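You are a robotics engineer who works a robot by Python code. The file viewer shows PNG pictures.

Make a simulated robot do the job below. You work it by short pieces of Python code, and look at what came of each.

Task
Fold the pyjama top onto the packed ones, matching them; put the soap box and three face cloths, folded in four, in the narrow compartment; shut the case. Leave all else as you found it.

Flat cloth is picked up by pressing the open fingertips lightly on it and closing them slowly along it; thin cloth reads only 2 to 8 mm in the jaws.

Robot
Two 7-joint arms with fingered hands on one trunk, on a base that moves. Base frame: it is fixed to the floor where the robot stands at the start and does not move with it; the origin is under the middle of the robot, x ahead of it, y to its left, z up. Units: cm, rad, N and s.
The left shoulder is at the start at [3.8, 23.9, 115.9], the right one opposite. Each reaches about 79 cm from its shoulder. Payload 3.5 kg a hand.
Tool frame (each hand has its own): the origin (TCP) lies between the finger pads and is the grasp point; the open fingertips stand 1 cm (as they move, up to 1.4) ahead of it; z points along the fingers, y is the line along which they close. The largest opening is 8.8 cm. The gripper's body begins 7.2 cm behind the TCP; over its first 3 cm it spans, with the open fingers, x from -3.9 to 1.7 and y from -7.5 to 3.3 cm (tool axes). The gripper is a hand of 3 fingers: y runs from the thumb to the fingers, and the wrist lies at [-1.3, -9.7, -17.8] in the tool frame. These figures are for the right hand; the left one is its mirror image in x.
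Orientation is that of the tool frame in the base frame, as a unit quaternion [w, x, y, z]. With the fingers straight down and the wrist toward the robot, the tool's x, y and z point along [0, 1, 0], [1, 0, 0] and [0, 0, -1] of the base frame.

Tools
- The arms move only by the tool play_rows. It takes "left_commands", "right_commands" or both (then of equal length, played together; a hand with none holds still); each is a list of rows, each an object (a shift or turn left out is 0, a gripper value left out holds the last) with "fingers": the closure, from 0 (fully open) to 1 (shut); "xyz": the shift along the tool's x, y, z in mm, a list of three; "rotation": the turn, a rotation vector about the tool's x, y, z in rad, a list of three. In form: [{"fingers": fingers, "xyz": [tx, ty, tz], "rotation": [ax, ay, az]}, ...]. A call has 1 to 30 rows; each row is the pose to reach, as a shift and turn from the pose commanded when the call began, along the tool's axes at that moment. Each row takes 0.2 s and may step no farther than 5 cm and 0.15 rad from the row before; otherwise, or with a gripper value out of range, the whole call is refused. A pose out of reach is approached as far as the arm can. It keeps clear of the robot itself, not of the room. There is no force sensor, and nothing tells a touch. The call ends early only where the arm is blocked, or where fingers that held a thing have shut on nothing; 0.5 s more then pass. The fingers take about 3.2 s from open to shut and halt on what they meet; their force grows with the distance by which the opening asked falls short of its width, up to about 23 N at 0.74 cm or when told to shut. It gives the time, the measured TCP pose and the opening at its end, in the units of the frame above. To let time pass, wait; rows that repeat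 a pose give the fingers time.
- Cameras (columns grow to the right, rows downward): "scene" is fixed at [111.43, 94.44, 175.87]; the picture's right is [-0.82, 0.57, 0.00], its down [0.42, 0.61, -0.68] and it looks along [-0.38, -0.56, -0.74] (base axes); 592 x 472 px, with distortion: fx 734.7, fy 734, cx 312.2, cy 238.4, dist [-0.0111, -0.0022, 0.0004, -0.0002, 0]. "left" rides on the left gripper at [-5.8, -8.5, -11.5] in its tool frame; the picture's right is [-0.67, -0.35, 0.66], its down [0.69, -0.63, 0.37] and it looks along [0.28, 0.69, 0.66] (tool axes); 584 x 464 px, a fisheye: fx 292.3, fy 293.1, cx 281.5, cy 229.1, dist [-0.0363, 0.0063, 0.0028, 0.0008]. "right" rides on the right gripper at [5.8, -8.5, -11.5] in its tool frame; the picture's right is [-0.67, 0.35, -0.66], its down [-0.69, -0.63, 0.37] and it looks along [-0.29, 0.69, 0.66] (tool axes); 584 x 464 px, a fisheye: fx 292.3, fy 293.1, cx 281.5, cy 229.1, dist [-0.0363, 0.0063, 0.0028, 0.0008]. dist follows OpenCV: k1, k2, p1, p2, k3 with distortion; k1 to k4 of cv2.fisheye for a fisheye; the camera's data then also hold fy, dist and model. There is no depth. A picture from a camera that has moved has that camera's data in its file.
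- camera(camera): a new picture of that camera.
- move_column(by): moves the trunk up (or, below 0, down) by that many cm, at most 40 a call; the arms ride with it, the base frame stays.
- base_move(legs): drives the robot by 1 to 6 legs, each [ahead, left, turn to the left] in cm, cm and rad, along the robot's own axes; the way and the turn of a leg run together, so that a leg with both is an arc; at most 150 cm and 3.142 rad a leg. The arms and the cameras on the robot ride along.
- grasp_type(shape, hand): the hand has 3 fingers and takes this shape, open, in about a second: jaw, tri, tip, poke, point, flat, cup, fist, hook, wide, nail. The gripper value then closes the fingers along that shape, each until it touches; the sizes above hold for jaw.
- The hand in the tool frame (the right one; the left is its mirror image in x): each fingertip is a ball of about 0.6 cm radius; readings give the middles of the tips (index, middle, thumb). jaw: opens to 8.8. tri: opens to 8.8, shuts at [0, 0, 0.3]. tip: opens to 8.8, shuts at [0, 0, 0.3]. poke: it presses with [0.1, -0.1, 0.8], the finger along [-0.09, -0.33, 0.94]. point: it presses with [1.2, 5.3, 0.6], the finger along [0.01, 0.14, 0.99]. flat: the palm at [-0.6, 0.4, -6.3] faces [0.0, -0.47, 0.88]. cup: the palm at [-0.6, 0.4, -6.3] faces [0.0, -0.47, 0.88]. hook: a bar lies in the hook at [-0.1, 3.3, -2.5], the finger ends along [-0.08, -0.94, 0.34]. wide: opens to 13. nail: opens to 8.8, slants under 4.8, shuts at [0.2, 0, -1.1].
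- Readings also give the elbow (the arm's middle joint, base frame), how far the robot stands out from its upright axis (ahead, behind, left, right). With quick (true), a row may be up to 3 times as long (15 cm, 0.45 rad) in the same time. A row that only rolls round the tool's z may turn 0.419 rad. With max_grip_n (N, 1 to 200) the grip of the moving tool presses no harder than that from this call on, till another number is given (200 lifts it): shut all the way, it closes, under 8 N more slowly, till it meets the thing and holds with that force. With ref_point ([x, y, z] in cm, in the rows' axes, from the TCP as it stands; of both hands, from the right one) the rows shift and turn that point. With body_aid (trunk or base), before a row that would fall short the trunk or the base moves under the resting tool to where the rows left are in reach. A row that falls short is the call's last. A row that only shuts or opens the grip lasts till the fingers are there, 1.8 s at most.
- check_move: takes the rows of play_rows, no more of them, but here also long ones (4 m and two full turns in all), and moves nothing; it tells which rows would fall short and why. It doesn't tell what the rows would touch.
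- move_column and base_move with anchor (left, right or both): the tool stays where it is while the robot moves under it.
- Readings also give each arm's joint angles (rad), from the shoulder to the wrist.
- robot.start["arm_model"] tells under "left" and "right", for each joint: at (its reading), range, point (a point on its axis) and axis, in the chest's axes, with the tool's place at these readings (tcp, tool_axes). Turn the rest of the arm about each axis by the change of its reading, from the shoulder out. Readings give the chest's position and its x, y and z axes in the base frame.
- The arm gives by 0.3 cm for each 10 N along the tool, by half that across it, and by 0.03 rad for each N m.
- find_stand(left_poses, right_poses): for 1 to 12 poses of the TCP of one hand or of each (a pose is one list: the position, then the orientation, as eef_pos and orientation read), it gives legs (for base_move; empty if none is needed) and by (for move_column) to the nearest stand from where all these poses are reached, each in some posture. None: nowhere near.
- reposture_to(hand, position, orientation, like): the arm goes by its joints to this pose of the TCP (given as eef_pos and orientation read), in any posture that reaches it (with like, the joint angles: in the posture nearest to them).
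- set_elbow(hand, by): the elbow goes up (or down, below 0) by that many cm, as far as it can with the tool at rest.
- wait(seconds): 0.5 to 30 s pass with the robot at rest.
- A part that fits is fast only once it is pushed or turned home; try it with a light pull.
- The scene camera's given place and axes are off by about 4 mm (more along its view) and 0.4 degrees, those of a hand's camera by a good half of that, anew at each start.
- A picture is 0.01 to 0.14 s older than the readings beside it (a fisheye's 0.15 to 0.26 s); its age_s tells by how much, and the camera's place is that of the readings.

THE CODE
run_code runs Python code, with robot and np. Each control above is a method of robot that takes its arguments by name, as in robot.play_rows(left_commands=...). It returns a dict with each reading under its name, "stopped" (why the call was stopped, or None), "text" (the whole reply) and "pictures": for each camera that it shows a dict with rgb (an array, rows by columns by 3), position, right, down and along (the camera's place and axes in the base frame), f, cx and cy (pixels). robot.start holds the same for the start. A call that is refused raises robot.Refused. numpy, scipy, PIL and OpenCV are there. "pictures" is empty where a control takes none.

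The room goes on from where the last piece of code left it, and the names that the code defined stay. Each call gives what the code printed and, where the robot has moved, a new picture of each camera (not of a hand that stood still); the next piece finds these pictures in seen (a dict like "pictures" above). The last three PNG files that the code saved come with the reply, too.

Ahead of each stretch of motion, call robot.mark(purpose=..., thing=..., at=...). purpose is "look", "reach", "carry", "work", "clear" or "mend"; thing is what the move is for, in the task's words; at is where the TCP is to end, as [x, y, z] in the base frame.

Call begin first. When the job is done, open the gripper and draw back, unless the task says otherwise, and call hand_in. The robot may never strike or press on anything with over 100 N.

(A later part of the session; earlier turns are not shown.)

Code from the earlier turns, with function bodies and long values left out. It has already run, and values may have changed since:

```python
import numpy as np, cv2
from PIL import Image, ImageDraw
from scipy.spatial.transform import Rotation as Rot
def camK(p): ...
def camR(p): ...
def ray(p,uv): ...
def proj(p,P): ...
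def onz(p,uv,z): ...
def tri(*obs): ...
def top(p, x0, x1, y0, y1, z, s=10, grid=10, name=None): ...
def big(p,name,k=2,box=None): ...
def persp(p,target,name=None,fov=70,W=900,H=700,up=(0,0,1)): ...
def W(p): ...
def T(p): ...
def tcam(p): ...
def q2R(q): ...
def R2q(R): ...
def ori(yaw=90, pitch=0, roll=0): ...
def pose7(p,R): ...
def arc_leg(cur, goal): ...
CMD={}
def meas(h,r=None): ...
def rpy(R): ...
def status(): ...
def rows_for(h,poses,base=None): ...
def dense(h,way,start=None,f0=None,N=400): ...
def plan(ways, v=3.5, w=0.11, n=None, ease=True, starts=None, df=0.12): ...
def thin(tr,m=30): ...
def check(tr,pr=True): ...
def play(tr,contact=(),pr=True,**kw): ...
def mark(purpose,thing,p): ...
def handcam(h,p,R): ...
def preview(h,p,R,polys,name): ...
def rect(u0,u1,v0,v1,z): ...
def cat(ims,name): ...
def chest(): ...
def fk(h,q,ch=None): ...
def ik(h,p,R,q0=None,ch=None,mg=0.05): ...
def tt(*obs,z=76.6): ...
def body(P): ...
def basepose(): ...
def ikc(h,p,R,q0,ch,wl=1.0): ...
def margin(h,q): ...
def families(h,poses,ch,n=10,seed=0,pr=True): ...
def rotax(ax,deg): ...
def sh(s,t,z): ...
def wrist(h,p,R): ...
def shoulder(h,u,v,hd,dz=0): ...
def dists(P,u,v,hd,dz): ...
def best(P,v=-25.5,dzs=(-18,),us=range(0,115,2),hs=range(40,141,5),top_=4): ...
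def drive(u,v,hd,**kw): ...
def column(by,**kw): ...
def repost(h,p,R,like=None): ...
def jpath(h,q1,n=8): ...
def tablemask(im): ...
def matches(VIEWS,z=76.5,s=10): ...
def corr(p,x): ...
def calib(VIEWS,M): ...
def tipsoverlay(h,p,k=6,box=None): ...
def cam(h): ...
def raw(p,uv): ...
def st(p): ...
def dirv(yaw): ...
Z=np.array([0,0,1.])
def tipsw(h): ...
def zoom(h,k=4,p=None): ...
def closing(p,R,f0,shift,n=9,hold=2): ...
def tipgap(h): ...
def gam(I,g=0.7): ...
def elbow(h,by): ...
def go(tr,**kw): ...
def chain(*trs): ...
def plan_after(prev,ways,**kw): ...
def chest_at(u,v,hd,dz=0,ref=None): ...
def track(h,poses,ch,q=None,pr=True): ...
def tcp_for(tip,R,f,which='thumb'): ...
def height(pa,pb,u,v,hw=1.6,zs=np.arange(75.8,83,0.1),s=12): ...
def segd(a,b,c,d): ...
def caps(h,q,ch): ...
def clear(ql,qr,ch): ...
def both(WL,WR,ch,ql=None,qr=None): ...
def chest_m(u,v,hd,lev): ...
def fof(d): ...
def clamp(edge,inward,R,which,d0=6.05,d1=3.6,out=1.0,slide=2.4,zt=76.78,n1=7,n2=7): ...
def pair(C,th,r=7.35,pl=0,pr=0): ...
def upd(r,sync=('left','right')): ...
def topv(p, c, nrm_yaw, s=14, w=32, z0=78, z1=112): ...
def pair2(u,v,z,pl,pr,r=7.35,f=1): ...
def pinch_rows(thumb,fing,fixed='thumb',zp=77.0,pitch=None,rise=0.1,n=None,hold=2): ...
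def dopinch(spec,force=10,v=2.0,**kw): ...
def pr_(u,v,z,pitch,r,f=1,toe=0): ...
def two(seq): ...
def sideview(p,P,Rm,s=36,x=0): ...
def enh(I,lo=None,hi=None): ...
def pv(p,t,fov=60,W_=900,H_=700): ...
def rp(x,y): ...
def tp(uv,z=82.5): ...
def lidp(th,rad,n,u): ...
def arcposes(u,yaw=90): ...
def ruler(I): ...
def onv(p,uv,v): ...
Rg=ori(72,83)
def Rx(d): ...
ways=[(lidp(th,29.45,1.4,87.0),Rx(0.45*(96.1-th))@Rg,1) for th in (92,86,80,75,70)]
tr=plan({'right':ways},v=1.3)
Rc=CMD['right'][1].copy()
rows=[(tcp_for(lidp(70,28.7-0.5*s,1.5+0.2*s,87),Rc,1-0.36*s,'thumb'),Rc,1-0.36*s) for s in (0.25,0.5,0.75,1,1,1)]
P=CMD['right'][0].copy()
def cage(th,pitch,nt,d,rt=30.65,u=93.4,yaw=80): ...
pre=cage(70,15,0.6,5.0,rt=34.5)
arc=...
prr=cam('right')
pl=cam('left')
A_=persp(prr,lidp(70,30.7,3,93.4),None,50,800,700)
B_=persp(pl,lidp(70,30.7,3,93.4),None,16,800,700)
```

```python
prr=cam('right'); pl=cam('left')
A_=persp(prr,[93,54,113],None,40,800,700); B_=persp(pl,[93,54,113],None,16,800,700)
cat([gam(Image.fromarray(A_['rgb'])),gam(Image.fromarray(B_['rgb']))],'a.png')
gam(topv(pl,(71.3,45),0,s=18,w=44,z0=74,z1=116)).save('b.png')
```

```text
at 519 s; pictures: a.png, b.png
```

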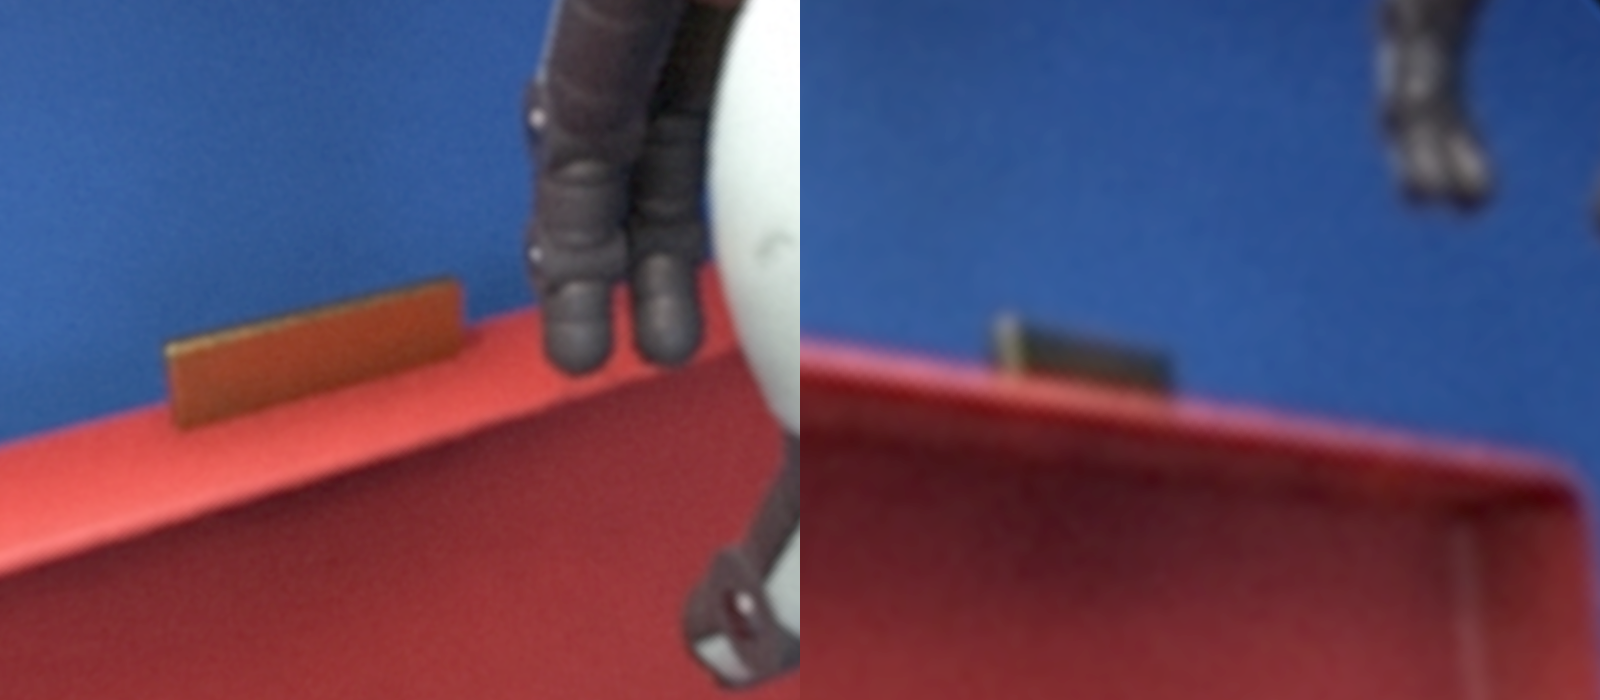

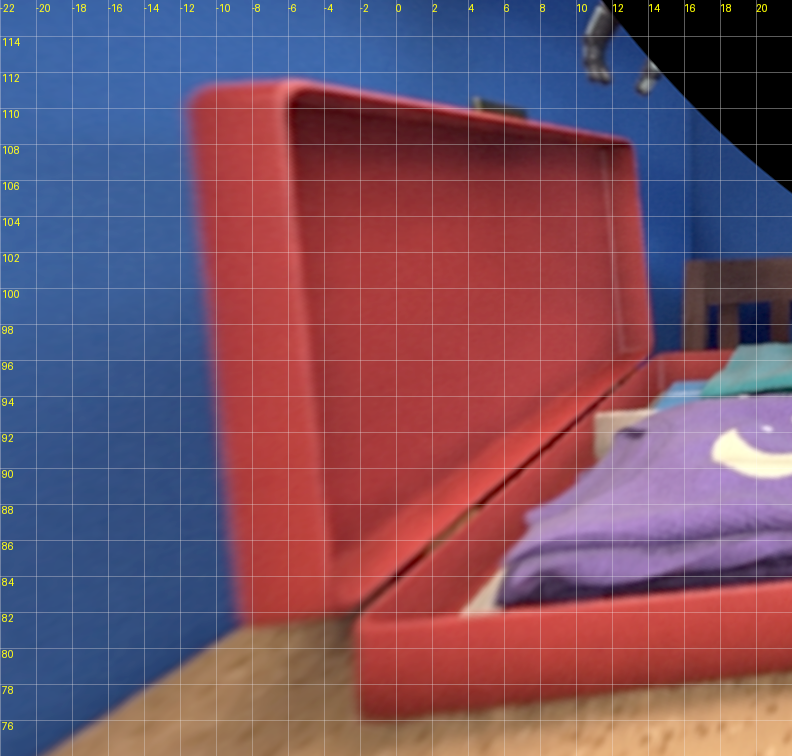

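```python
cat([gam(top(pl,62,122,10,62,82.1,s=15,grid=5)),gam(top(prr,62,122,10,62,82.1,s=15,grid=5))],'a.png')
gam(pv(pl,[92,34,81],45,1200,800)).save('b.png')
gam(pv(prr,[98,42,81],55,1200,800)).save('c.png')
```

```text
at 519 s; pictures: a.png, b.png, c.png
```

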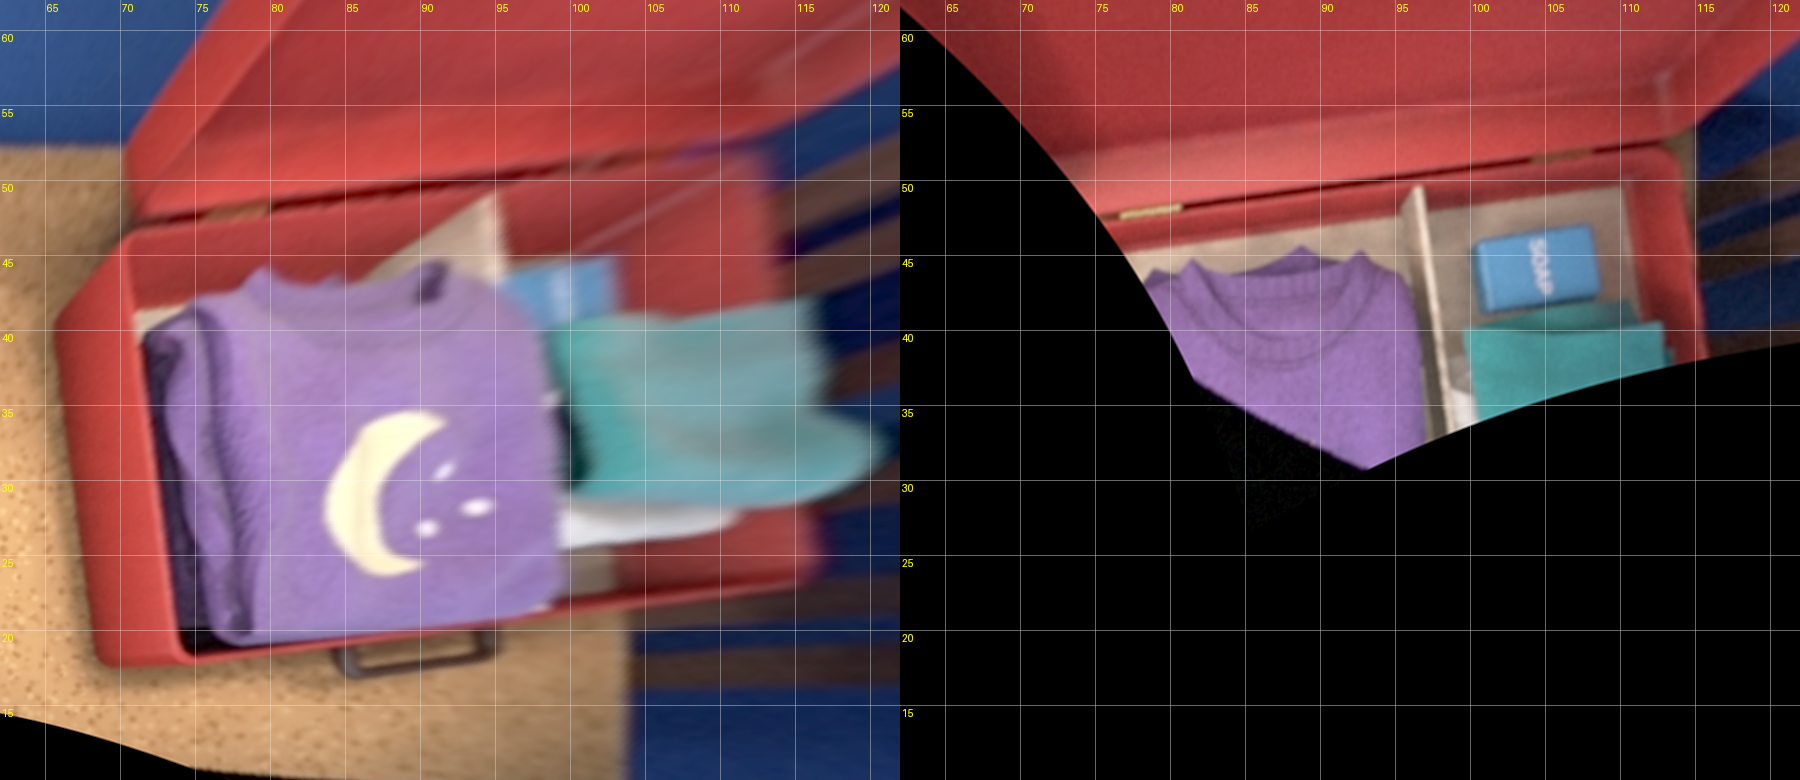

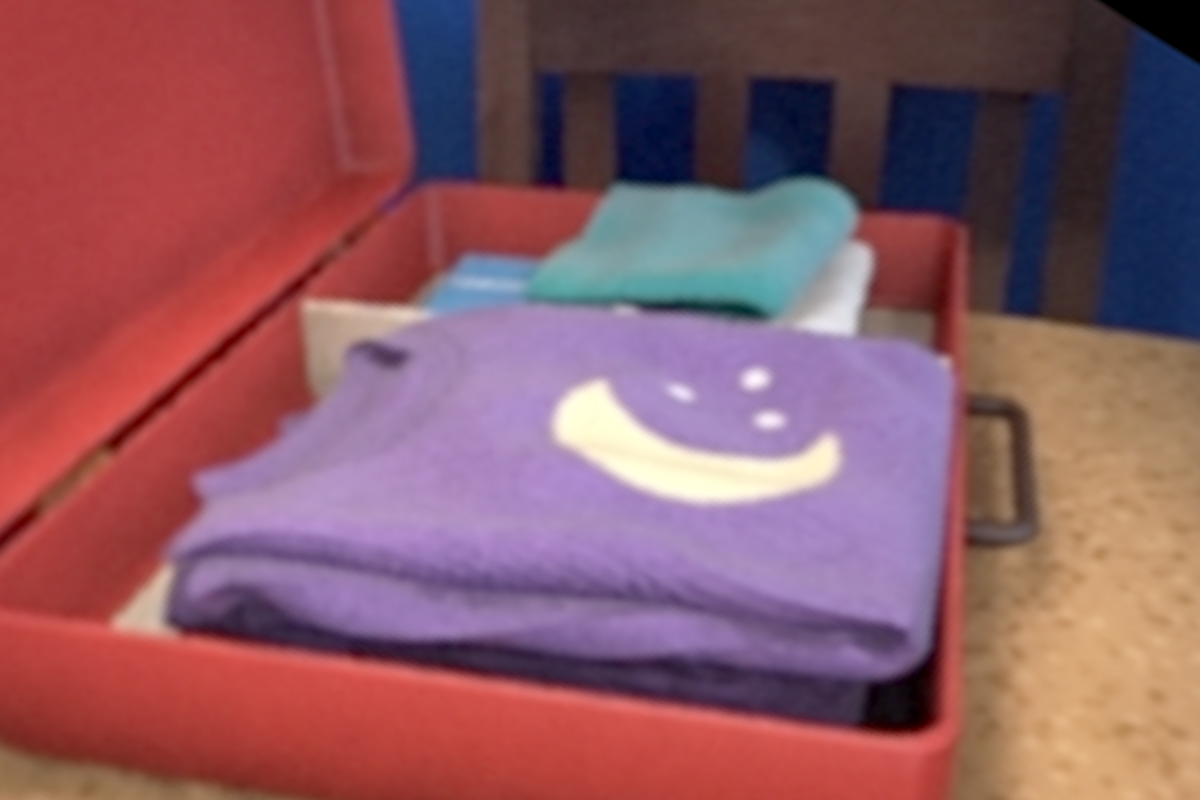

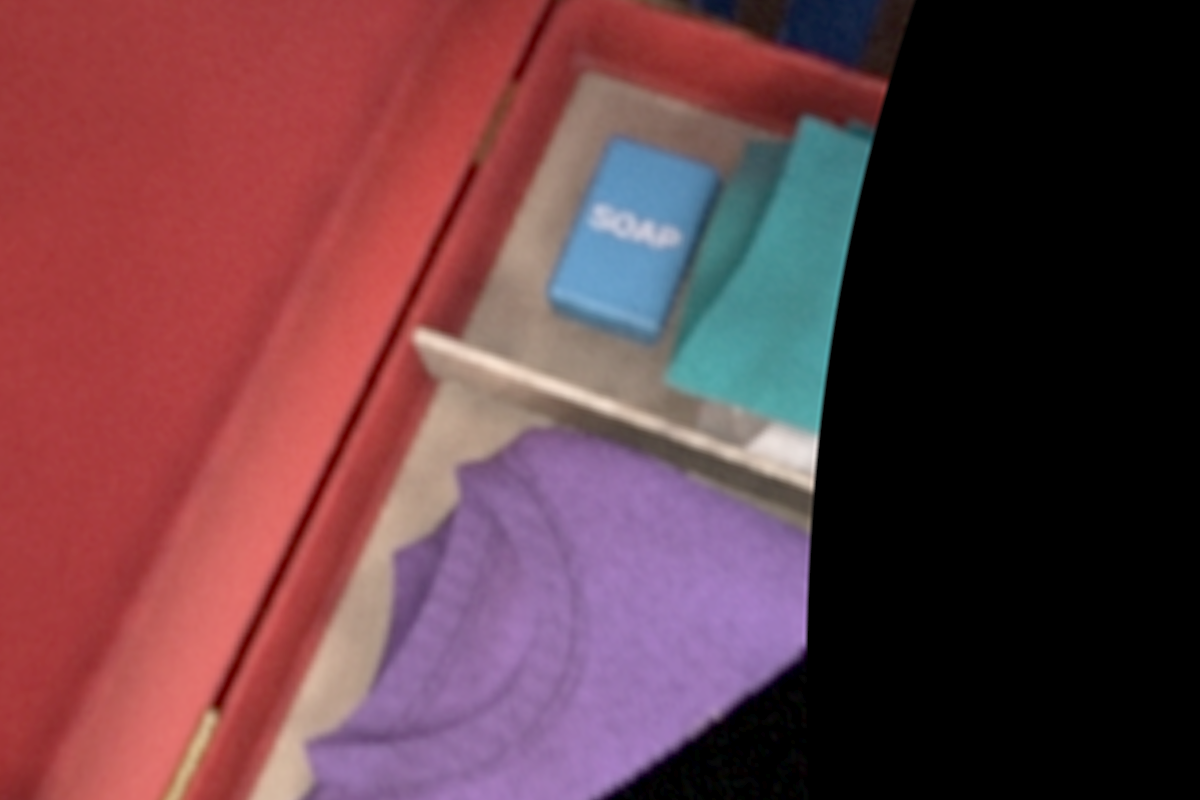

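```python
TL=tri((A_,np.array([170.,350])),(B_,np.array([212.,318]))); TR=tri((A_,np.array([458.,283])),(B_,np.array([372.,357])))
print(TL,TR)
def tpz(p,uv,z=82.1): return proj(p,[uv[0],uv[1],z])[0]
print('hinge L',tri((prr,tpz(prr,(78.7,47.9))),(pl,tpz(pl,(77.8,47.7)))))
print('hinge R',tri((prr,tpz(prr,(106,51.55))),(pl,tpz(pl,(103.5,51.2)))))
cat([gam(pv(pl,[82,20,82.5],14,800,700)),enh(pv(pl,[100,28,83],16,800,700))],'a.png')
```

```text
(array([ 88.38,  55.35, 113.27]), [0.13, 0.13]) (array([ 95.16,  56.36, 113.12]), [0.12, 0.12])
hinge L (array([78.53, 48.19, 81.59]), [0.16, 0.16])
hinge R (array([106.33,  52.37,  80.99]), [0.44, 0.44])
at 519 s; pictures: a.png
```

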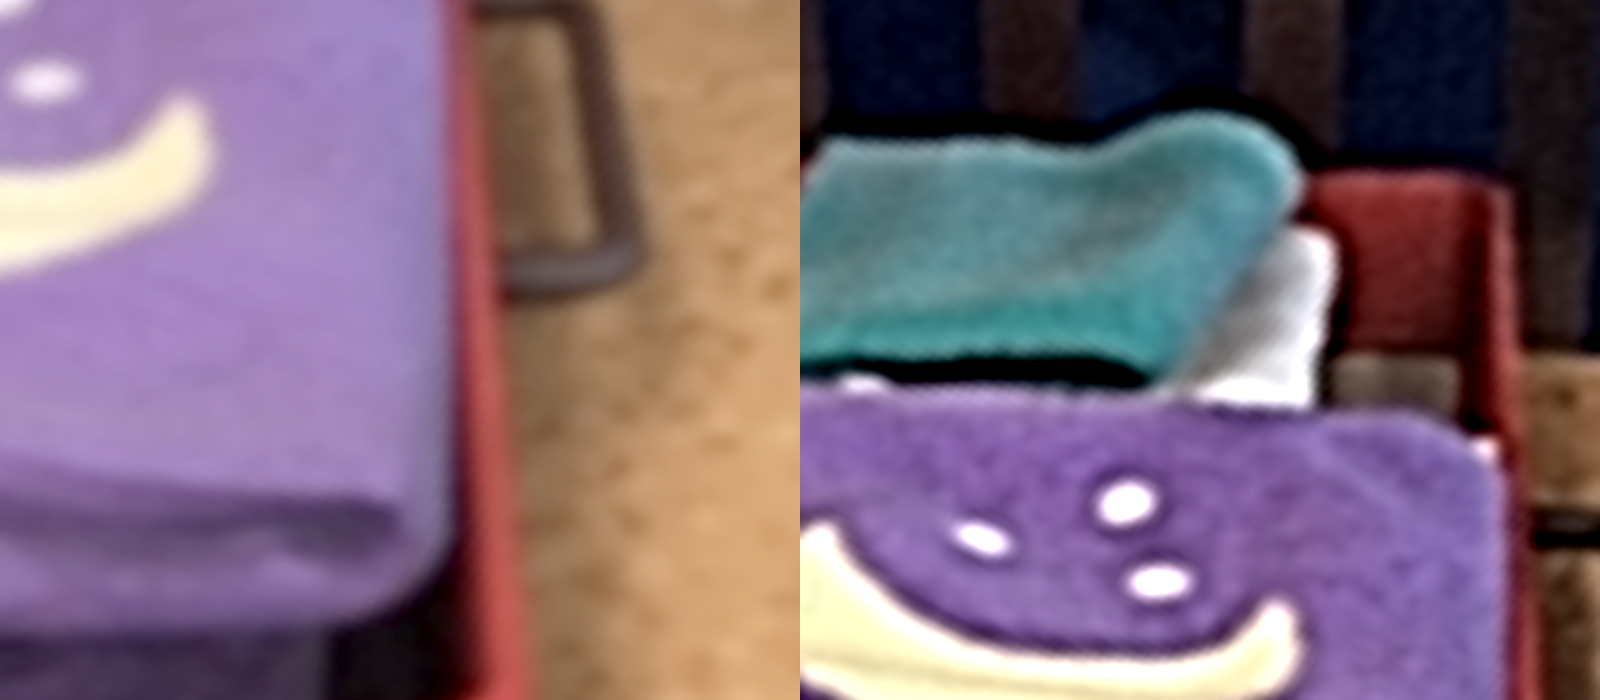

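```python
al=np.radians(7.5); eu=np.array([np.cos(al),np.sin(al),0]); ev=np.array([-np.sin(al),np.cos(al),0])
H3=np.array([91.77,55.85,82.1])-5.65*ev
def lp(th,rad,n,du=0):
    a=np.radians(th); return H3+du*eu+rad*(-np.cos(a)*ev+np.sin(a)*Z)+n*(np.sin(a)*ev+np.cos(a)*Z)
def cf(th,pitch,d,rad=30.7,n=3.2,yaw=92): R=ori(yaw,pitch); f=fof(d); return (tcp_for(lp(th,rad,n),R,f,'fing'),R,f)
def ct(th,pitch,d,rad=30.7,n=1.5,yaw=92): R=ori(yaw,pitch); f=fof(d); return (tcp_for(lp(th,rad,n),R,f,'thumb'),R,f)
app=[cf(96.1,24,5.6,rad=34.2,n=4.0),cf(96.1,24,5.6,rad=30.75,n=3.9)]
ph1=[cf(94,22,5.4),cf(89,15,4.6),cf(84,8,3.3),cf(78,12,2.8)]
ph2=[ct(72,18,2.8),ct(60,30,3.0),ct(45,45,3.4,yaw=88),ct(35,54,3.8,yaw=86),ct(25,61,4.2,yaw=86),ct(12,65,4.2,yaw=88),ct(3,66,4.2,yaw=90)]
track('right',[w[:2] for w in app+ph1+ph2],chest())
r_=check({'right':app+ph1+ph2})
```

```text
right [1.22, 0.46, 0.19, 1.13, 0.59, -1.46, 0.5] err 0.0 mg 0.86 elb [96.0, 16.0, 110.0] wr [93.0, 39.0, 127.0]
  right [1.13, 0.46, 0.15, 1.18, 0.59, -1.42, 0.52] err 0.0 mg 0.87 elb [97.0, 15.0, 108.0] wr [93.0, 39.0, 124.0]
  right [1.11, 0.48, 0.15, 1.26, 0.66, -1.54, 0.58] err 0.0 mg 0.88 elb [97.0, 15.0, 107.0] wr [94.0, 37.0, 125.0]
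  right [1.15, 0.51, 0.14, 1.29, 0.79, -1.77, 0.68] err 0.0 mg 0.91 elb [98.0, 15.0, 109.0] wr [94.0, 37.0, 127.0]
  right [1.18, 0.59, 0.05, 1.27, 1.0, -1.96, 0.83] err 0.0 mg 0.91 elb [99.0, 15.0, 110.0] wr [94.0, 37.0, 129.0]
  right [1.06, 0.79, -0.13, 1.51, 1.18, -1.89, 1.02] err 0.0 mg 0.97 elb [105.0, 13.0, 110.0] wr [95.0, 32.0, 128.0]
  right [0.95, 0.97, -0.24, 1.71, 1.18, -1.71, 1.12] err 0.0 mg 0.80 elb [110.0, 10.0, 110.0] wr [95.0, 29.0, 126.0]
  right [0.62, 1.08, -0.15, 2.1, 0.95, -1.54, 1.28] err 0.0 mg 0.41 elb [115.0, 4.0, 107.0] wr [96.0, 20.0, 121.0]
  right [0.2, 0.93, -0.06, 2.4, 0.35, -1.38, 1.36] err 0.0 mg 0.11 elb [116.0, -5.0, 100.0] wr [96.0, 11.0, 112.0]
  right [-0.06, 0.74, -0.1, 2.45, -0.17, -1.11, 1.35] err 0.0 mg 0.06 elb [114.0, -13.0, 95.0] wr [96.0, 7.0, 105.0]
  right [-0.27, 0.55, -0.12, 2.38, -0.73, -0.75, 1.48] err 0.0 mg 0.14 elb [110.0, -21.0, 93.0] wr [96.0, 4.0, 99.0]
  right [-0.4, 0.49, -0.18, 2.18, -1.47, -0.62, 2.1] err 0.0 mg 0.33 elb [109.0, -25.0, 93.0] wr [97.0, 1.0, 91.0]
  right [-0.36, 0.64, -0.35, 2.01, -1.58, -0.88, 2.45] err 0.0 mg 0.50 elb [112.0, -23.0, 95.0] wr [98.0, 0.0, 86.0]
check: every row is in reach | right fingertips at the last pose, as now bent (base frame): [[119.9, 73.7, 89.2], [121.2, 74.2, 89.2], [121.2, 72.0, 84.6]]
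at 519 s; pictures: scene
```

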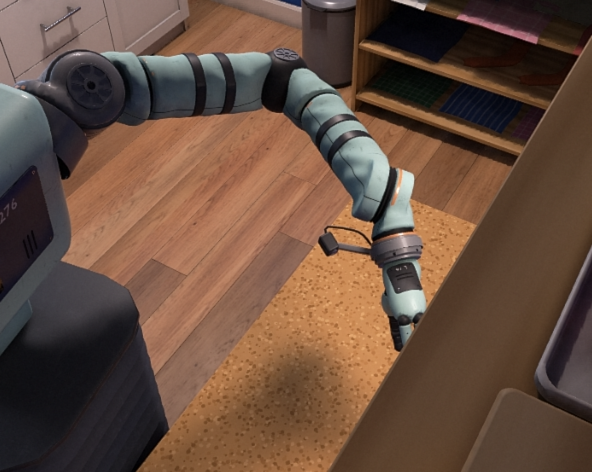

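```python
Y=84
app=[cf(96.1,24,5.6,rad=34.2,n=4.0,yaw=Y+2),cf(96.1,24,5.6,rad=30.75,n=3.9,yaw=Y+2)]
ph1=[cf(94,22,5.4,yaw=Y+2),cf(89,15,4.6,yaw=Y+2),cf(84,8,3.3,yaw=Y+2),cf(78,12,2.9,yaw=Y+2)]
ph2=[ct(72,18,2.9,yaw=Y+2),ct(60,30,3.0,yaw=Y+2),ct(45,45,3.4,yaw=Y),ct(35,54,3.8,yaw=Y),ct(25,61,4.2,yaw=Y),ct(12,65,4.2,yaw=Y),ct(3,66,4.2,yaw=Y)]
ch2=chest_at(62,-22.6,99)
qs=track('right',[w[:2] for w in app+ph1+ph2],ch2)
print([round(float(np.linalg.norm(fk('right',q,ch2)[2][5]-fk('right',q,ch2)[2][1])),1) for q in qs])
```

```text
right [1.2, 0.55, 0.25, 1.1, 0.58, -1.45, 0.47] err 0.0 mg 0.95 elb [91.0, 16.0, 111.0] wr [91.0, 39.0, 127.0]
  right [1.1, 0.54, 0.24, 1.16, 0.58, -1.4, 0.48] err 0.0 mg 0.94 elb [91.0, 15.0, 108.0] wr [92.0, 39.0, 124.0]
  right [1.08, 0.55, 0.25, 1.24, 0.63, -1.52, 0.53] err 0.0 mg 0.95 elb [92.0, 14.0, 107.0] wr [92.0, 37.0, 125.0]
  right [1.12, 0.57, 0.26, 1.25, 0.75, -1.76, 0.61] err 0.0 mg 0.97 elb [92.0, 15.0, 109.0] wr [92.0, 37.0, 127.0]
  right [1.15, 0.63, 0.21, 1.24, 0.92, -1.96, 0.74] err 0.0 mg 0.90 elb [93.0, 15.0, 110.0] wr [93.0, 36.0, 129.0]
  right [0.99, 0.8, 0.06, 1.48, 1.12, -1.93, 0.92] err 0.0 mg 0.94 elb [99.0, 12.0, 109.0] wr [93.0, 32.0, 128.0]
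  right [0.84, 0.98, -0.04, 1.66, 1.16, -1.73, 1.01] err 0.0 mg 0.85 elb [104.0, 8.0, 109.0] wr [94.0, 29.0, 126.0]
  right [0.46, 1.05, 0.1, 2.05, 0.96, -1.52, 1.12] err 0.0 mg 0.47 elb [109.0, 1.0, 105.0] wr [94.0, 20.0, 121.0]
  right [0.02, 0.89, 0.21, 2.34, 0.42, -1.19, 1.16] err 0.0 mg 0.17 elb [109.0, -10.0, 99.0] wr [95.0, 11.0, 112.0]
  right [-0.22, 0.73, 0.19, 2.38, -0.06, -0.84, 1.2] err 0.0 mg 0.13 elb [107.0, -18.0, 96.0] wr [95.0, 7.0, 105.0]
  right [-0.36, 0.43, 0.2, 2.31, -0.54, -0.42, 1.2] err 0.0 mg 0.20 elb [100.0, -24.0, 93.0] wr [95.0, 4.0, 99.0]
  right [-0.38, 0.02, 0.34, 2.13, -0.76, 0.16, 0.9] err 0.0 mg 0.38 elb [89.0, -27.0, 90.0] wr [96.0, 1.0, 91.0]
  right [-0.39, -0.0, 0.32, 1.96, -0.39, 0.37, 0.39] err 0.0 mg 0.40 elb [88.0, -27.0, 90.0] wr [96.0, 0.0, 86.0]
[53.1, 52.3, 51.2, 50.9, 51.2, 47.3, 43.8, 35.5, 28.3, 27.2, 29.0, 33.5, 37.4]
at 519 s; pictures: none, as the robot has not moved
```

```python
mark('mend','tab of the lid',app[1][0])
drive(62,-22.6,99)
go(plan({'right':[([89.5,50,117.5],ori(83,20),0.52),app[0]]},v=2.6))
prr=cam('right'); pl=cam('left')
c_=lp(96.1,31.5,2.3)
A_=persp(prr,c_,None,50,800,700); B_=persp(pl,c_,None,16,800,700)
def dots(Pv,pts):
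    I=gam(Image.fromarray(Pv['rgb'])); d=ImageDraw.Draw(I)
    for q in pts:
        x,y=proj(Pv,q)[0]; d.ellipse([x-3,y-3,x+3,y+3],outline=(0,255,0))
    return I
pts=[lp(96.1,31.5,2.3,s) for s in (-3.45,3.45)]+[lp(96.1,29.65,2.15,s) for s in (-3.45,3.45)]+[lp(96.1,29.45,0,s) for s in (-6,-3,0)]
cat([dots(A_,pts),dots(B_,pts)],'a.png')
```

```text
t 521.0 base [ 62.3 -23. ] 98.9 trunk [-25.7, 19.8] stopped None
  left [39.45 28.84 98.94] [45.2 24.1 -0.3] gap 4.25 elb [ 13.  -7. 111.] q [0.92, 1.09, -0.8, 1.8, 1.71, -0.67, -0.08]
  right [ 85.28  45.69 116.08] [80.3 15.1 -0.5] gap 3.74 elb [ 85.  15. 107.] q [1.16, 0.34, 0.33, 1.54, 0.62, -2.14, 0.84]
t 522.9 base [ 62.3 -23. ] 98.9 trunk [-25.7, 19.8] stopped None
  left [39.83 28.85 99.03] [45.2 24.  -0.1] gap 4.25 elb [ 13.  -6. 111.] q [0.92, 1.09, -0.8, 1.8, 1.71, -0.67, -0.08]
  right [ 91.81  55.06 114.63] [85.8 23.6  0.3] gap 4.29 elb [ 91.  15. 111.] q [1.19, 0.57, 0.25, 1.1, 0.61, -1.46, 0.47]
at 523 s; pictures: scene, right, left, a.png
```

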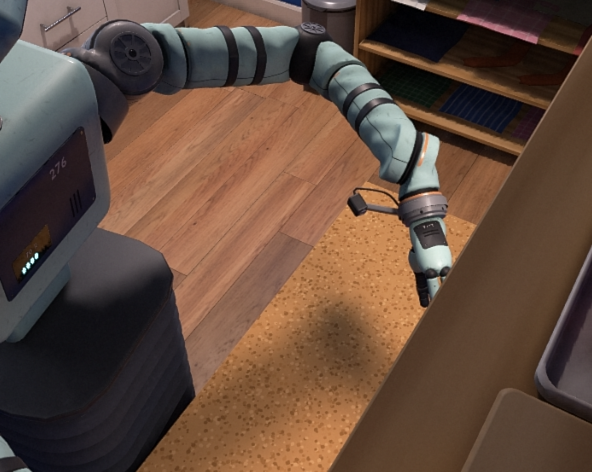

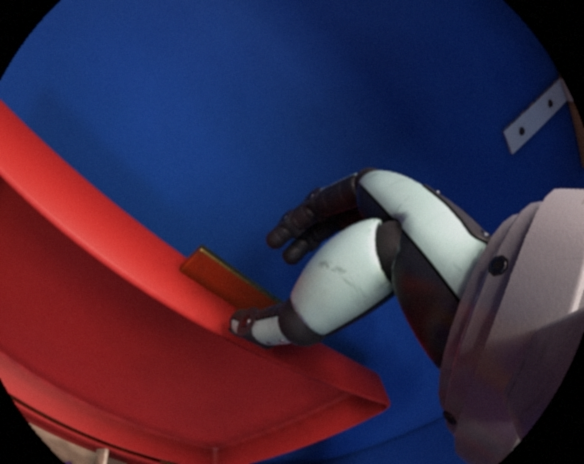

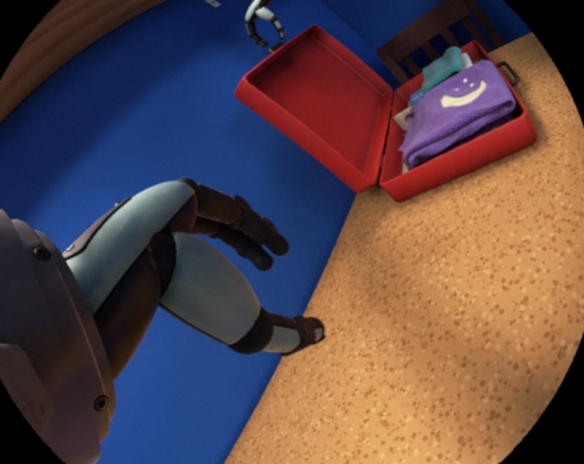

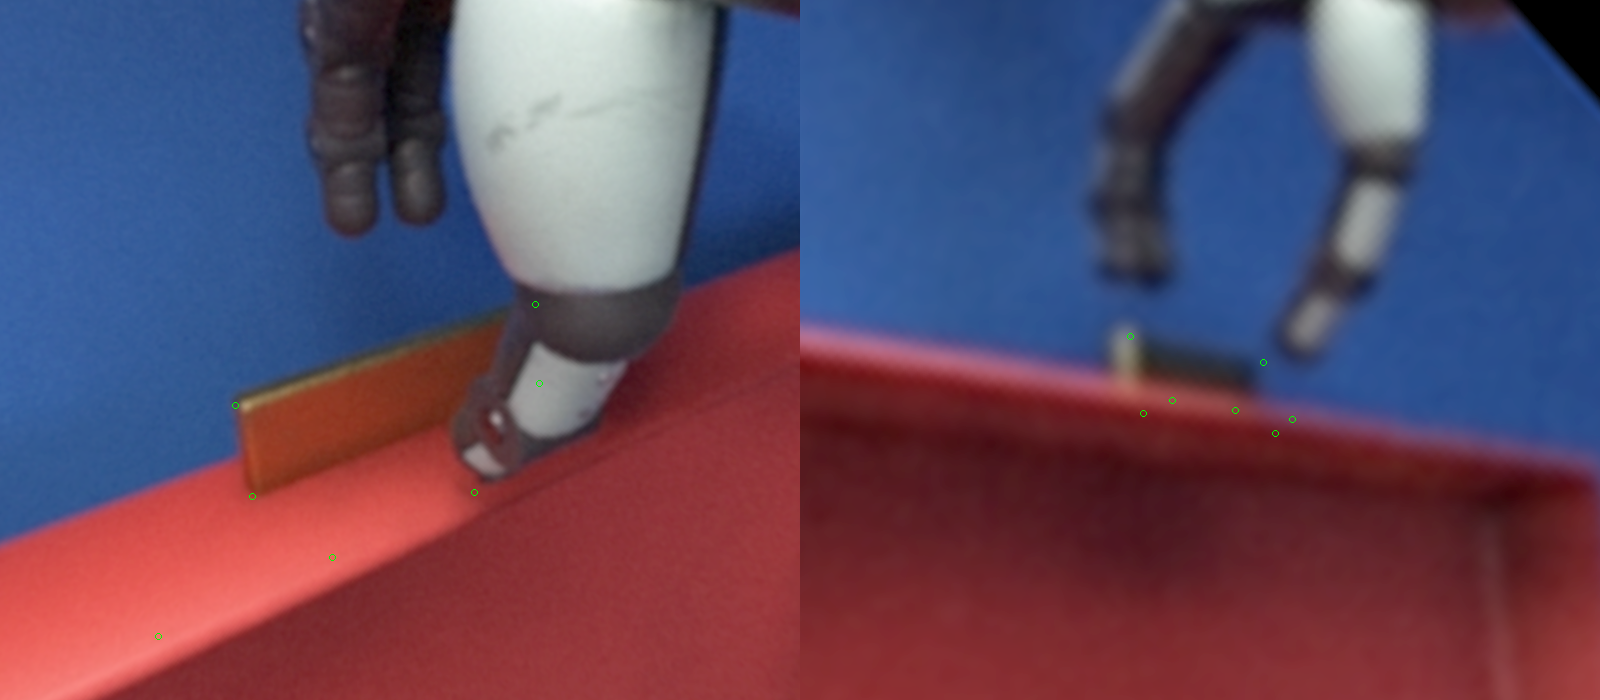

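```python
y1=86
ways=[cf(96.1,24,6.2,rad=33,n=4.0,yaw=y1),cf(96.1,24,6.2,rad=30.75,n=3.9,yaw=y1),cf(94,21,6.0,yaw=y1),cf(89.5,13,5.4,yaw=y1),cf(85,6,4.6,yaw=y1),cf(80,10,3.2,yaw=y1),ct(74,16,2.9,n=1.0,yaw=y1),ct(66,24,2.9,yaw=y1)]
mark('work','lid of the case',ways[-1][0])
go(plan({'right':ways},v=1.3,df=0.06),contact=('right',))
prr=cam('right'); pl=cam('left')
c_=lp(66,31,2.3)
pts=[lp(66,31.5,2.3,s) for s in (-3.45,3.45)]+[lp(66,29.65,2.15,s) for s in (-3.45,3.45)]+[lp(66,29.45,-0.4,s) for s in (-6,-3,0)]
cat([dots(persp(prr,c_,None,50,800,700),pts),dots(persp(pl,c_,None,16,800,700),pts)],'a.png'); print(tipsw('right'))
```

```text
t 527.4 base [ 62.3 -23. ] 98.9 trunk [-25.7, 19.8] stopped None
  left [39.83 28.84 99.03] [45.2 24.  -0.1] gap 4.25 elb [ 13.  -6. 111.] q [0.92, 1.09, -0.8, 1.8, 1.71, -0.67, -0.08]
  right [ 94.    40.61 111.47] [86.1 24.3 -0.1] gap 1.89 elb [ 92.   9. 100.] q [0.81, 0.42, 0.48, 1.88, 0.83, -1.97, 0.62]
[[93.59, 42.06, 111.82], [94.93, 42.05, 111.87], [93.98, 39.26, 110.61]]
at 527 s; pictures: scene, right, a.png
```

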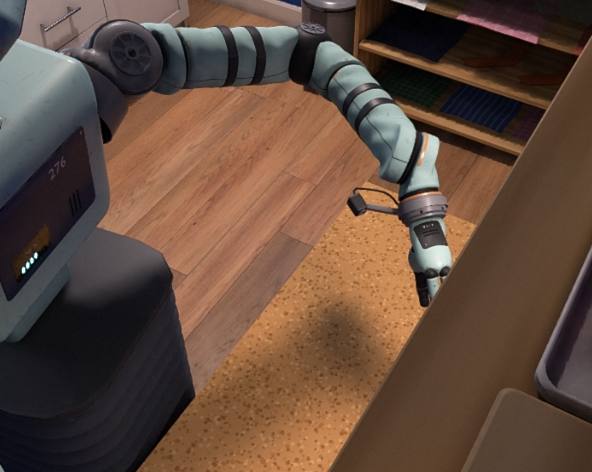

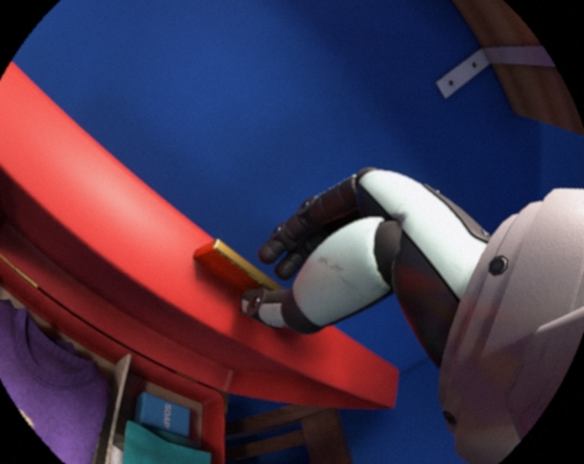

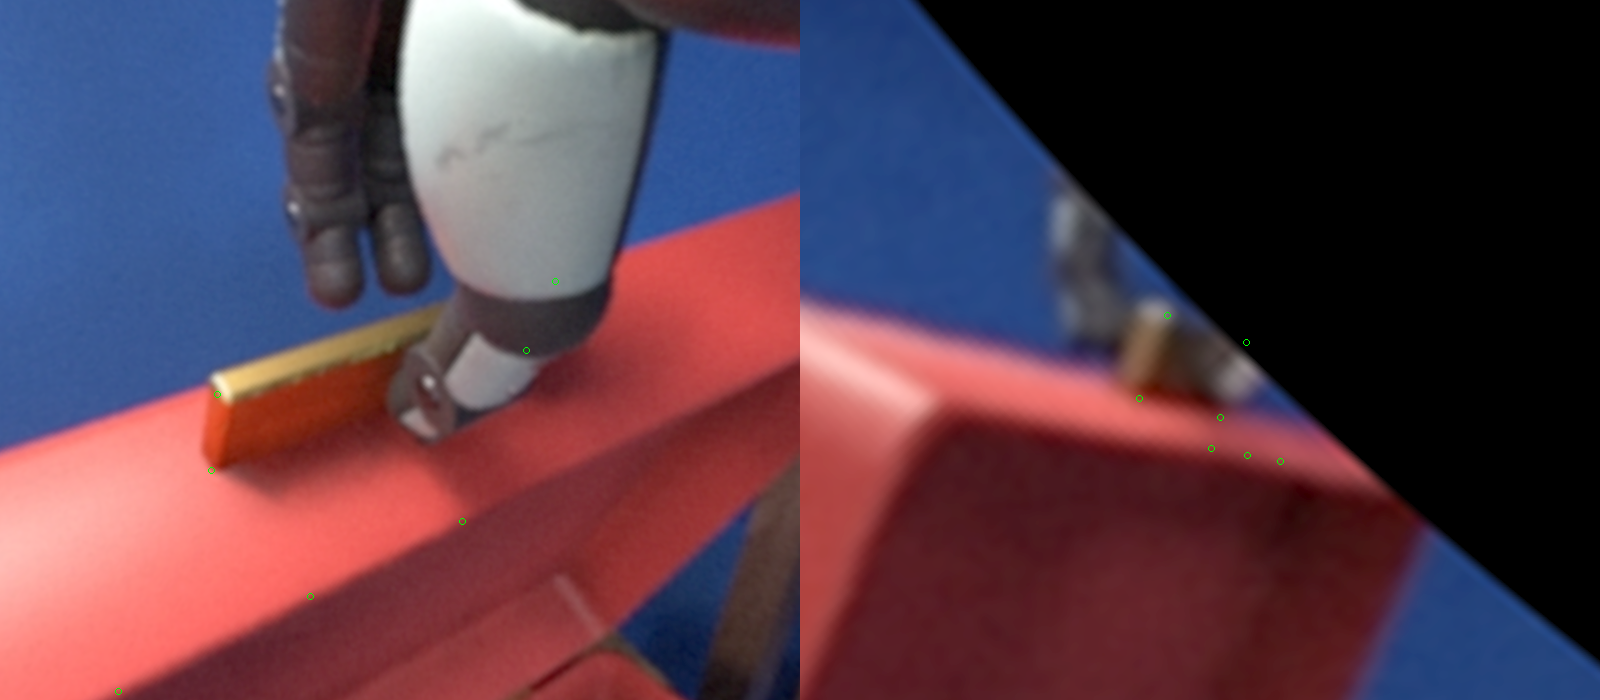

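```python
rt=30.85
ways=[ct(56,34,3.0,rad=rt,yaw=85),ct(45,45,3.4,rad=rt,yaw=82),ct(35,54,3.8,rad=rt,yaw=79),ct(25,61,4.2,rad=rt,yaw=77)]
mark('work','lid of the case',ways[-1][0])
go(plan({'right':ways},v=1.6,df=0.06),contact=('right',))
prr=cam('right'); pl=cam('left')
def show(th):
    c_=lp(th,31,2.3)
    pts=[lp(th,31.5,2.3,s) for s in (-3.45,3.45)]+[lp(th,29.65,2.15,s) for s in (-3.45,3.45)]+[lp(th,29.45,-0.4,s) for s in (-6,-3,0)]
    cat([dots(persp(prr,c_,None,50,800,700),pts),dots(persp(pl,c_,None,16,800,700),pts)],'a.png'); print(tipsw('right'))
show(25)
```

```text
t 531.2 base [ 62.3 -23. ] 98.8 trunk [-25.7, 19.8] stopped None
  left [39.83 28.79 99.04] [45.2 24.  -0.1] gap 4.25 elb [ 13.  -6. 111.] q [0.92, 1.09, -0.8, 1.79, 1.71, -0.67, -0.08]
  right [96.25 24.06 98.27] [77.  61.3  0. ] gap 3.07 elb [ 90. -23.  89.] q [-0.26, 0.09, 0.3, 2.33, -0.18, -0.37, 0.55]
[[96.1, 25.39, 99.98], [97.43, 25.09, 99.99], [96.18, 23.25, 96.06]]
at 531 s; pictures: scene, right, a.png
```

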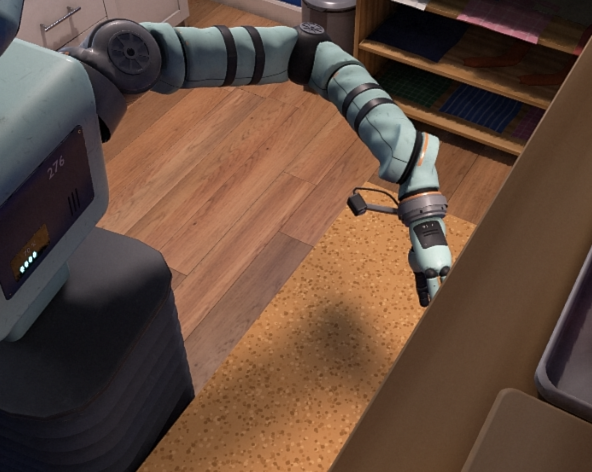

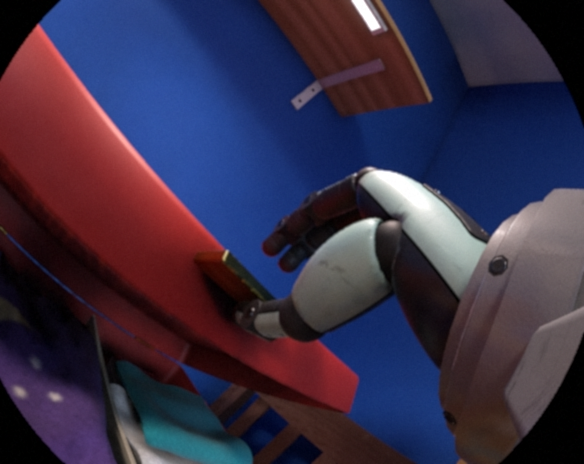

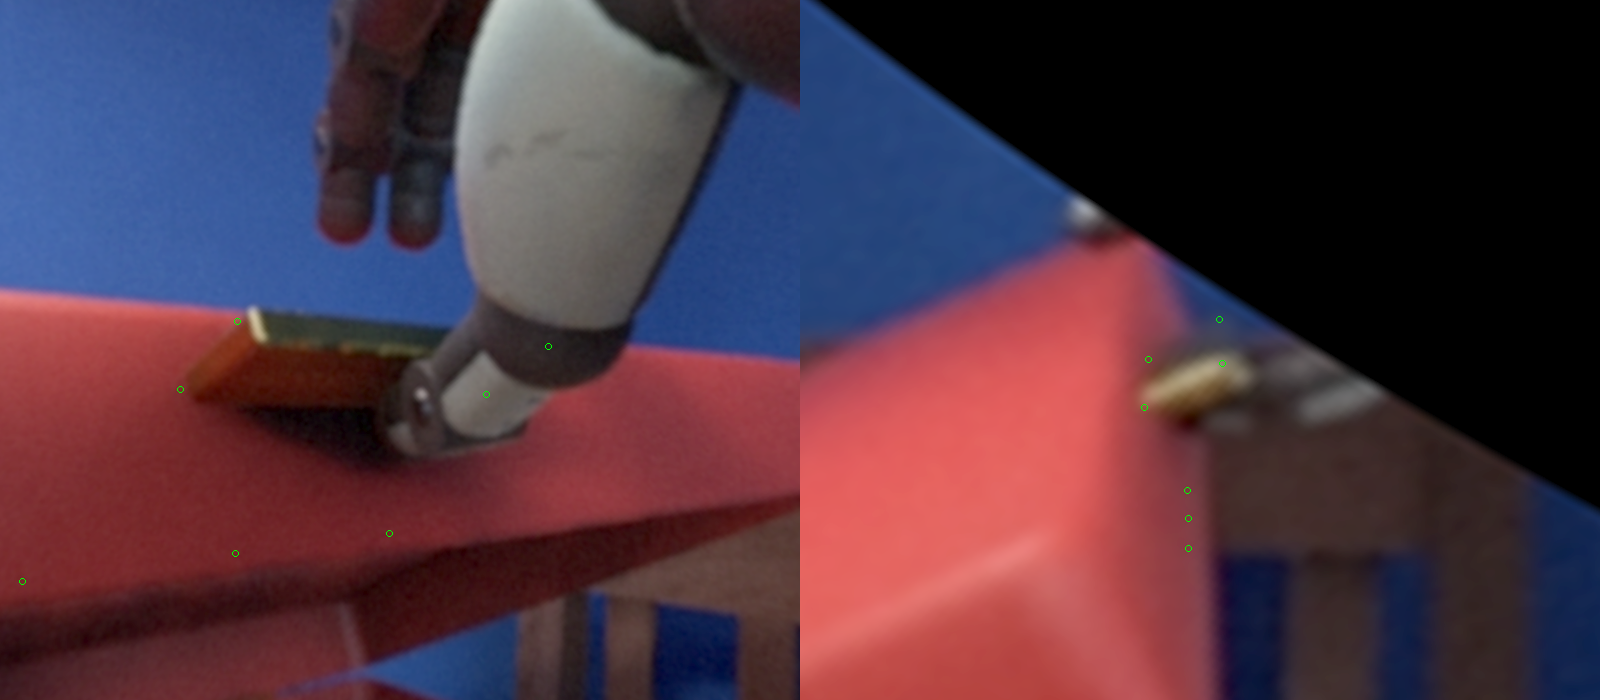

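```python
rt=31.15
ways=[ct(15,62,4.2,rad=rt,yaw=73),ct(7,62,4.2,rad=rt,yaw=70),ct(2,62,4.2,rad=rt+0.05,yaw=69),ct(-1.5,62,4.2,rad=rt+0.15,yaw=69)]
track('right',[w[:2] for w in ways],chest())
mark('work','lid of the case',ways[-1][0])
go(plan({'right':ways},v=1.1,df=0.06),contact=('right',))
prr=cam('right'); pl=cam('left')
show(0)
gam(pv(pl,[76,32,82],36,1200,600)).save('b.png')
```

```text
right [-0.34, -0.07, 0.29, 2.24, -0.69, -0.13, 0.82] err 0.0 mg 0.28 elb [86.0, -26.0, 89.0] wr [92.0, 2.0, 93.0]
  right [-0.33, -0.26, 0.38, 2.12, -0.55, 0.1, 0.45] err 0.0 mg 0.14 elb [80.0, -26.0, 90.0] wr [91.0, 1.0, 89.0]
  right [-0.36, -0.19, 0.31, 2.03, 0.29, 0.21, -0.4] err 0.0 mg 0.21 elb [82.0, -26.0, 90.0] wr [91.0, 1.0, 86.0]
  right [-0.41, 0.07, 0.1, 1.95, 0.94, 0.5, -1.05] err 0.0 mg 0.48 elb [90.0, -28.0, 90.0] wr [91.0, 1.0, 85.0]
t 535.3 base [ 62.3 -23. ] 98.9 trunk [-25.7, 19.8] stopped None
  left [39.78 28.78 99.03] [45.2 24.  -0.1] gap 4.25 elb [ 13.  -6. 111.] q [0.92, 1.09, -0.8, 1.79, 1.71, -0.67, -0.08]
  right [96.86 20.14 84.67] [69.2 62.5 -0. ] gap 3.15 elb [ 94. -27.  91.] q [-0.41, 0.25, -0.02, 1.94, -1.68, -0.7, 2.28]
[[96.83, 21.54, 86.42], [98.19, 21.05, 86.59], [96.63, 19.35, 82.81]]
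at 535 s; pictures: scene, right, a.png, b.png
```

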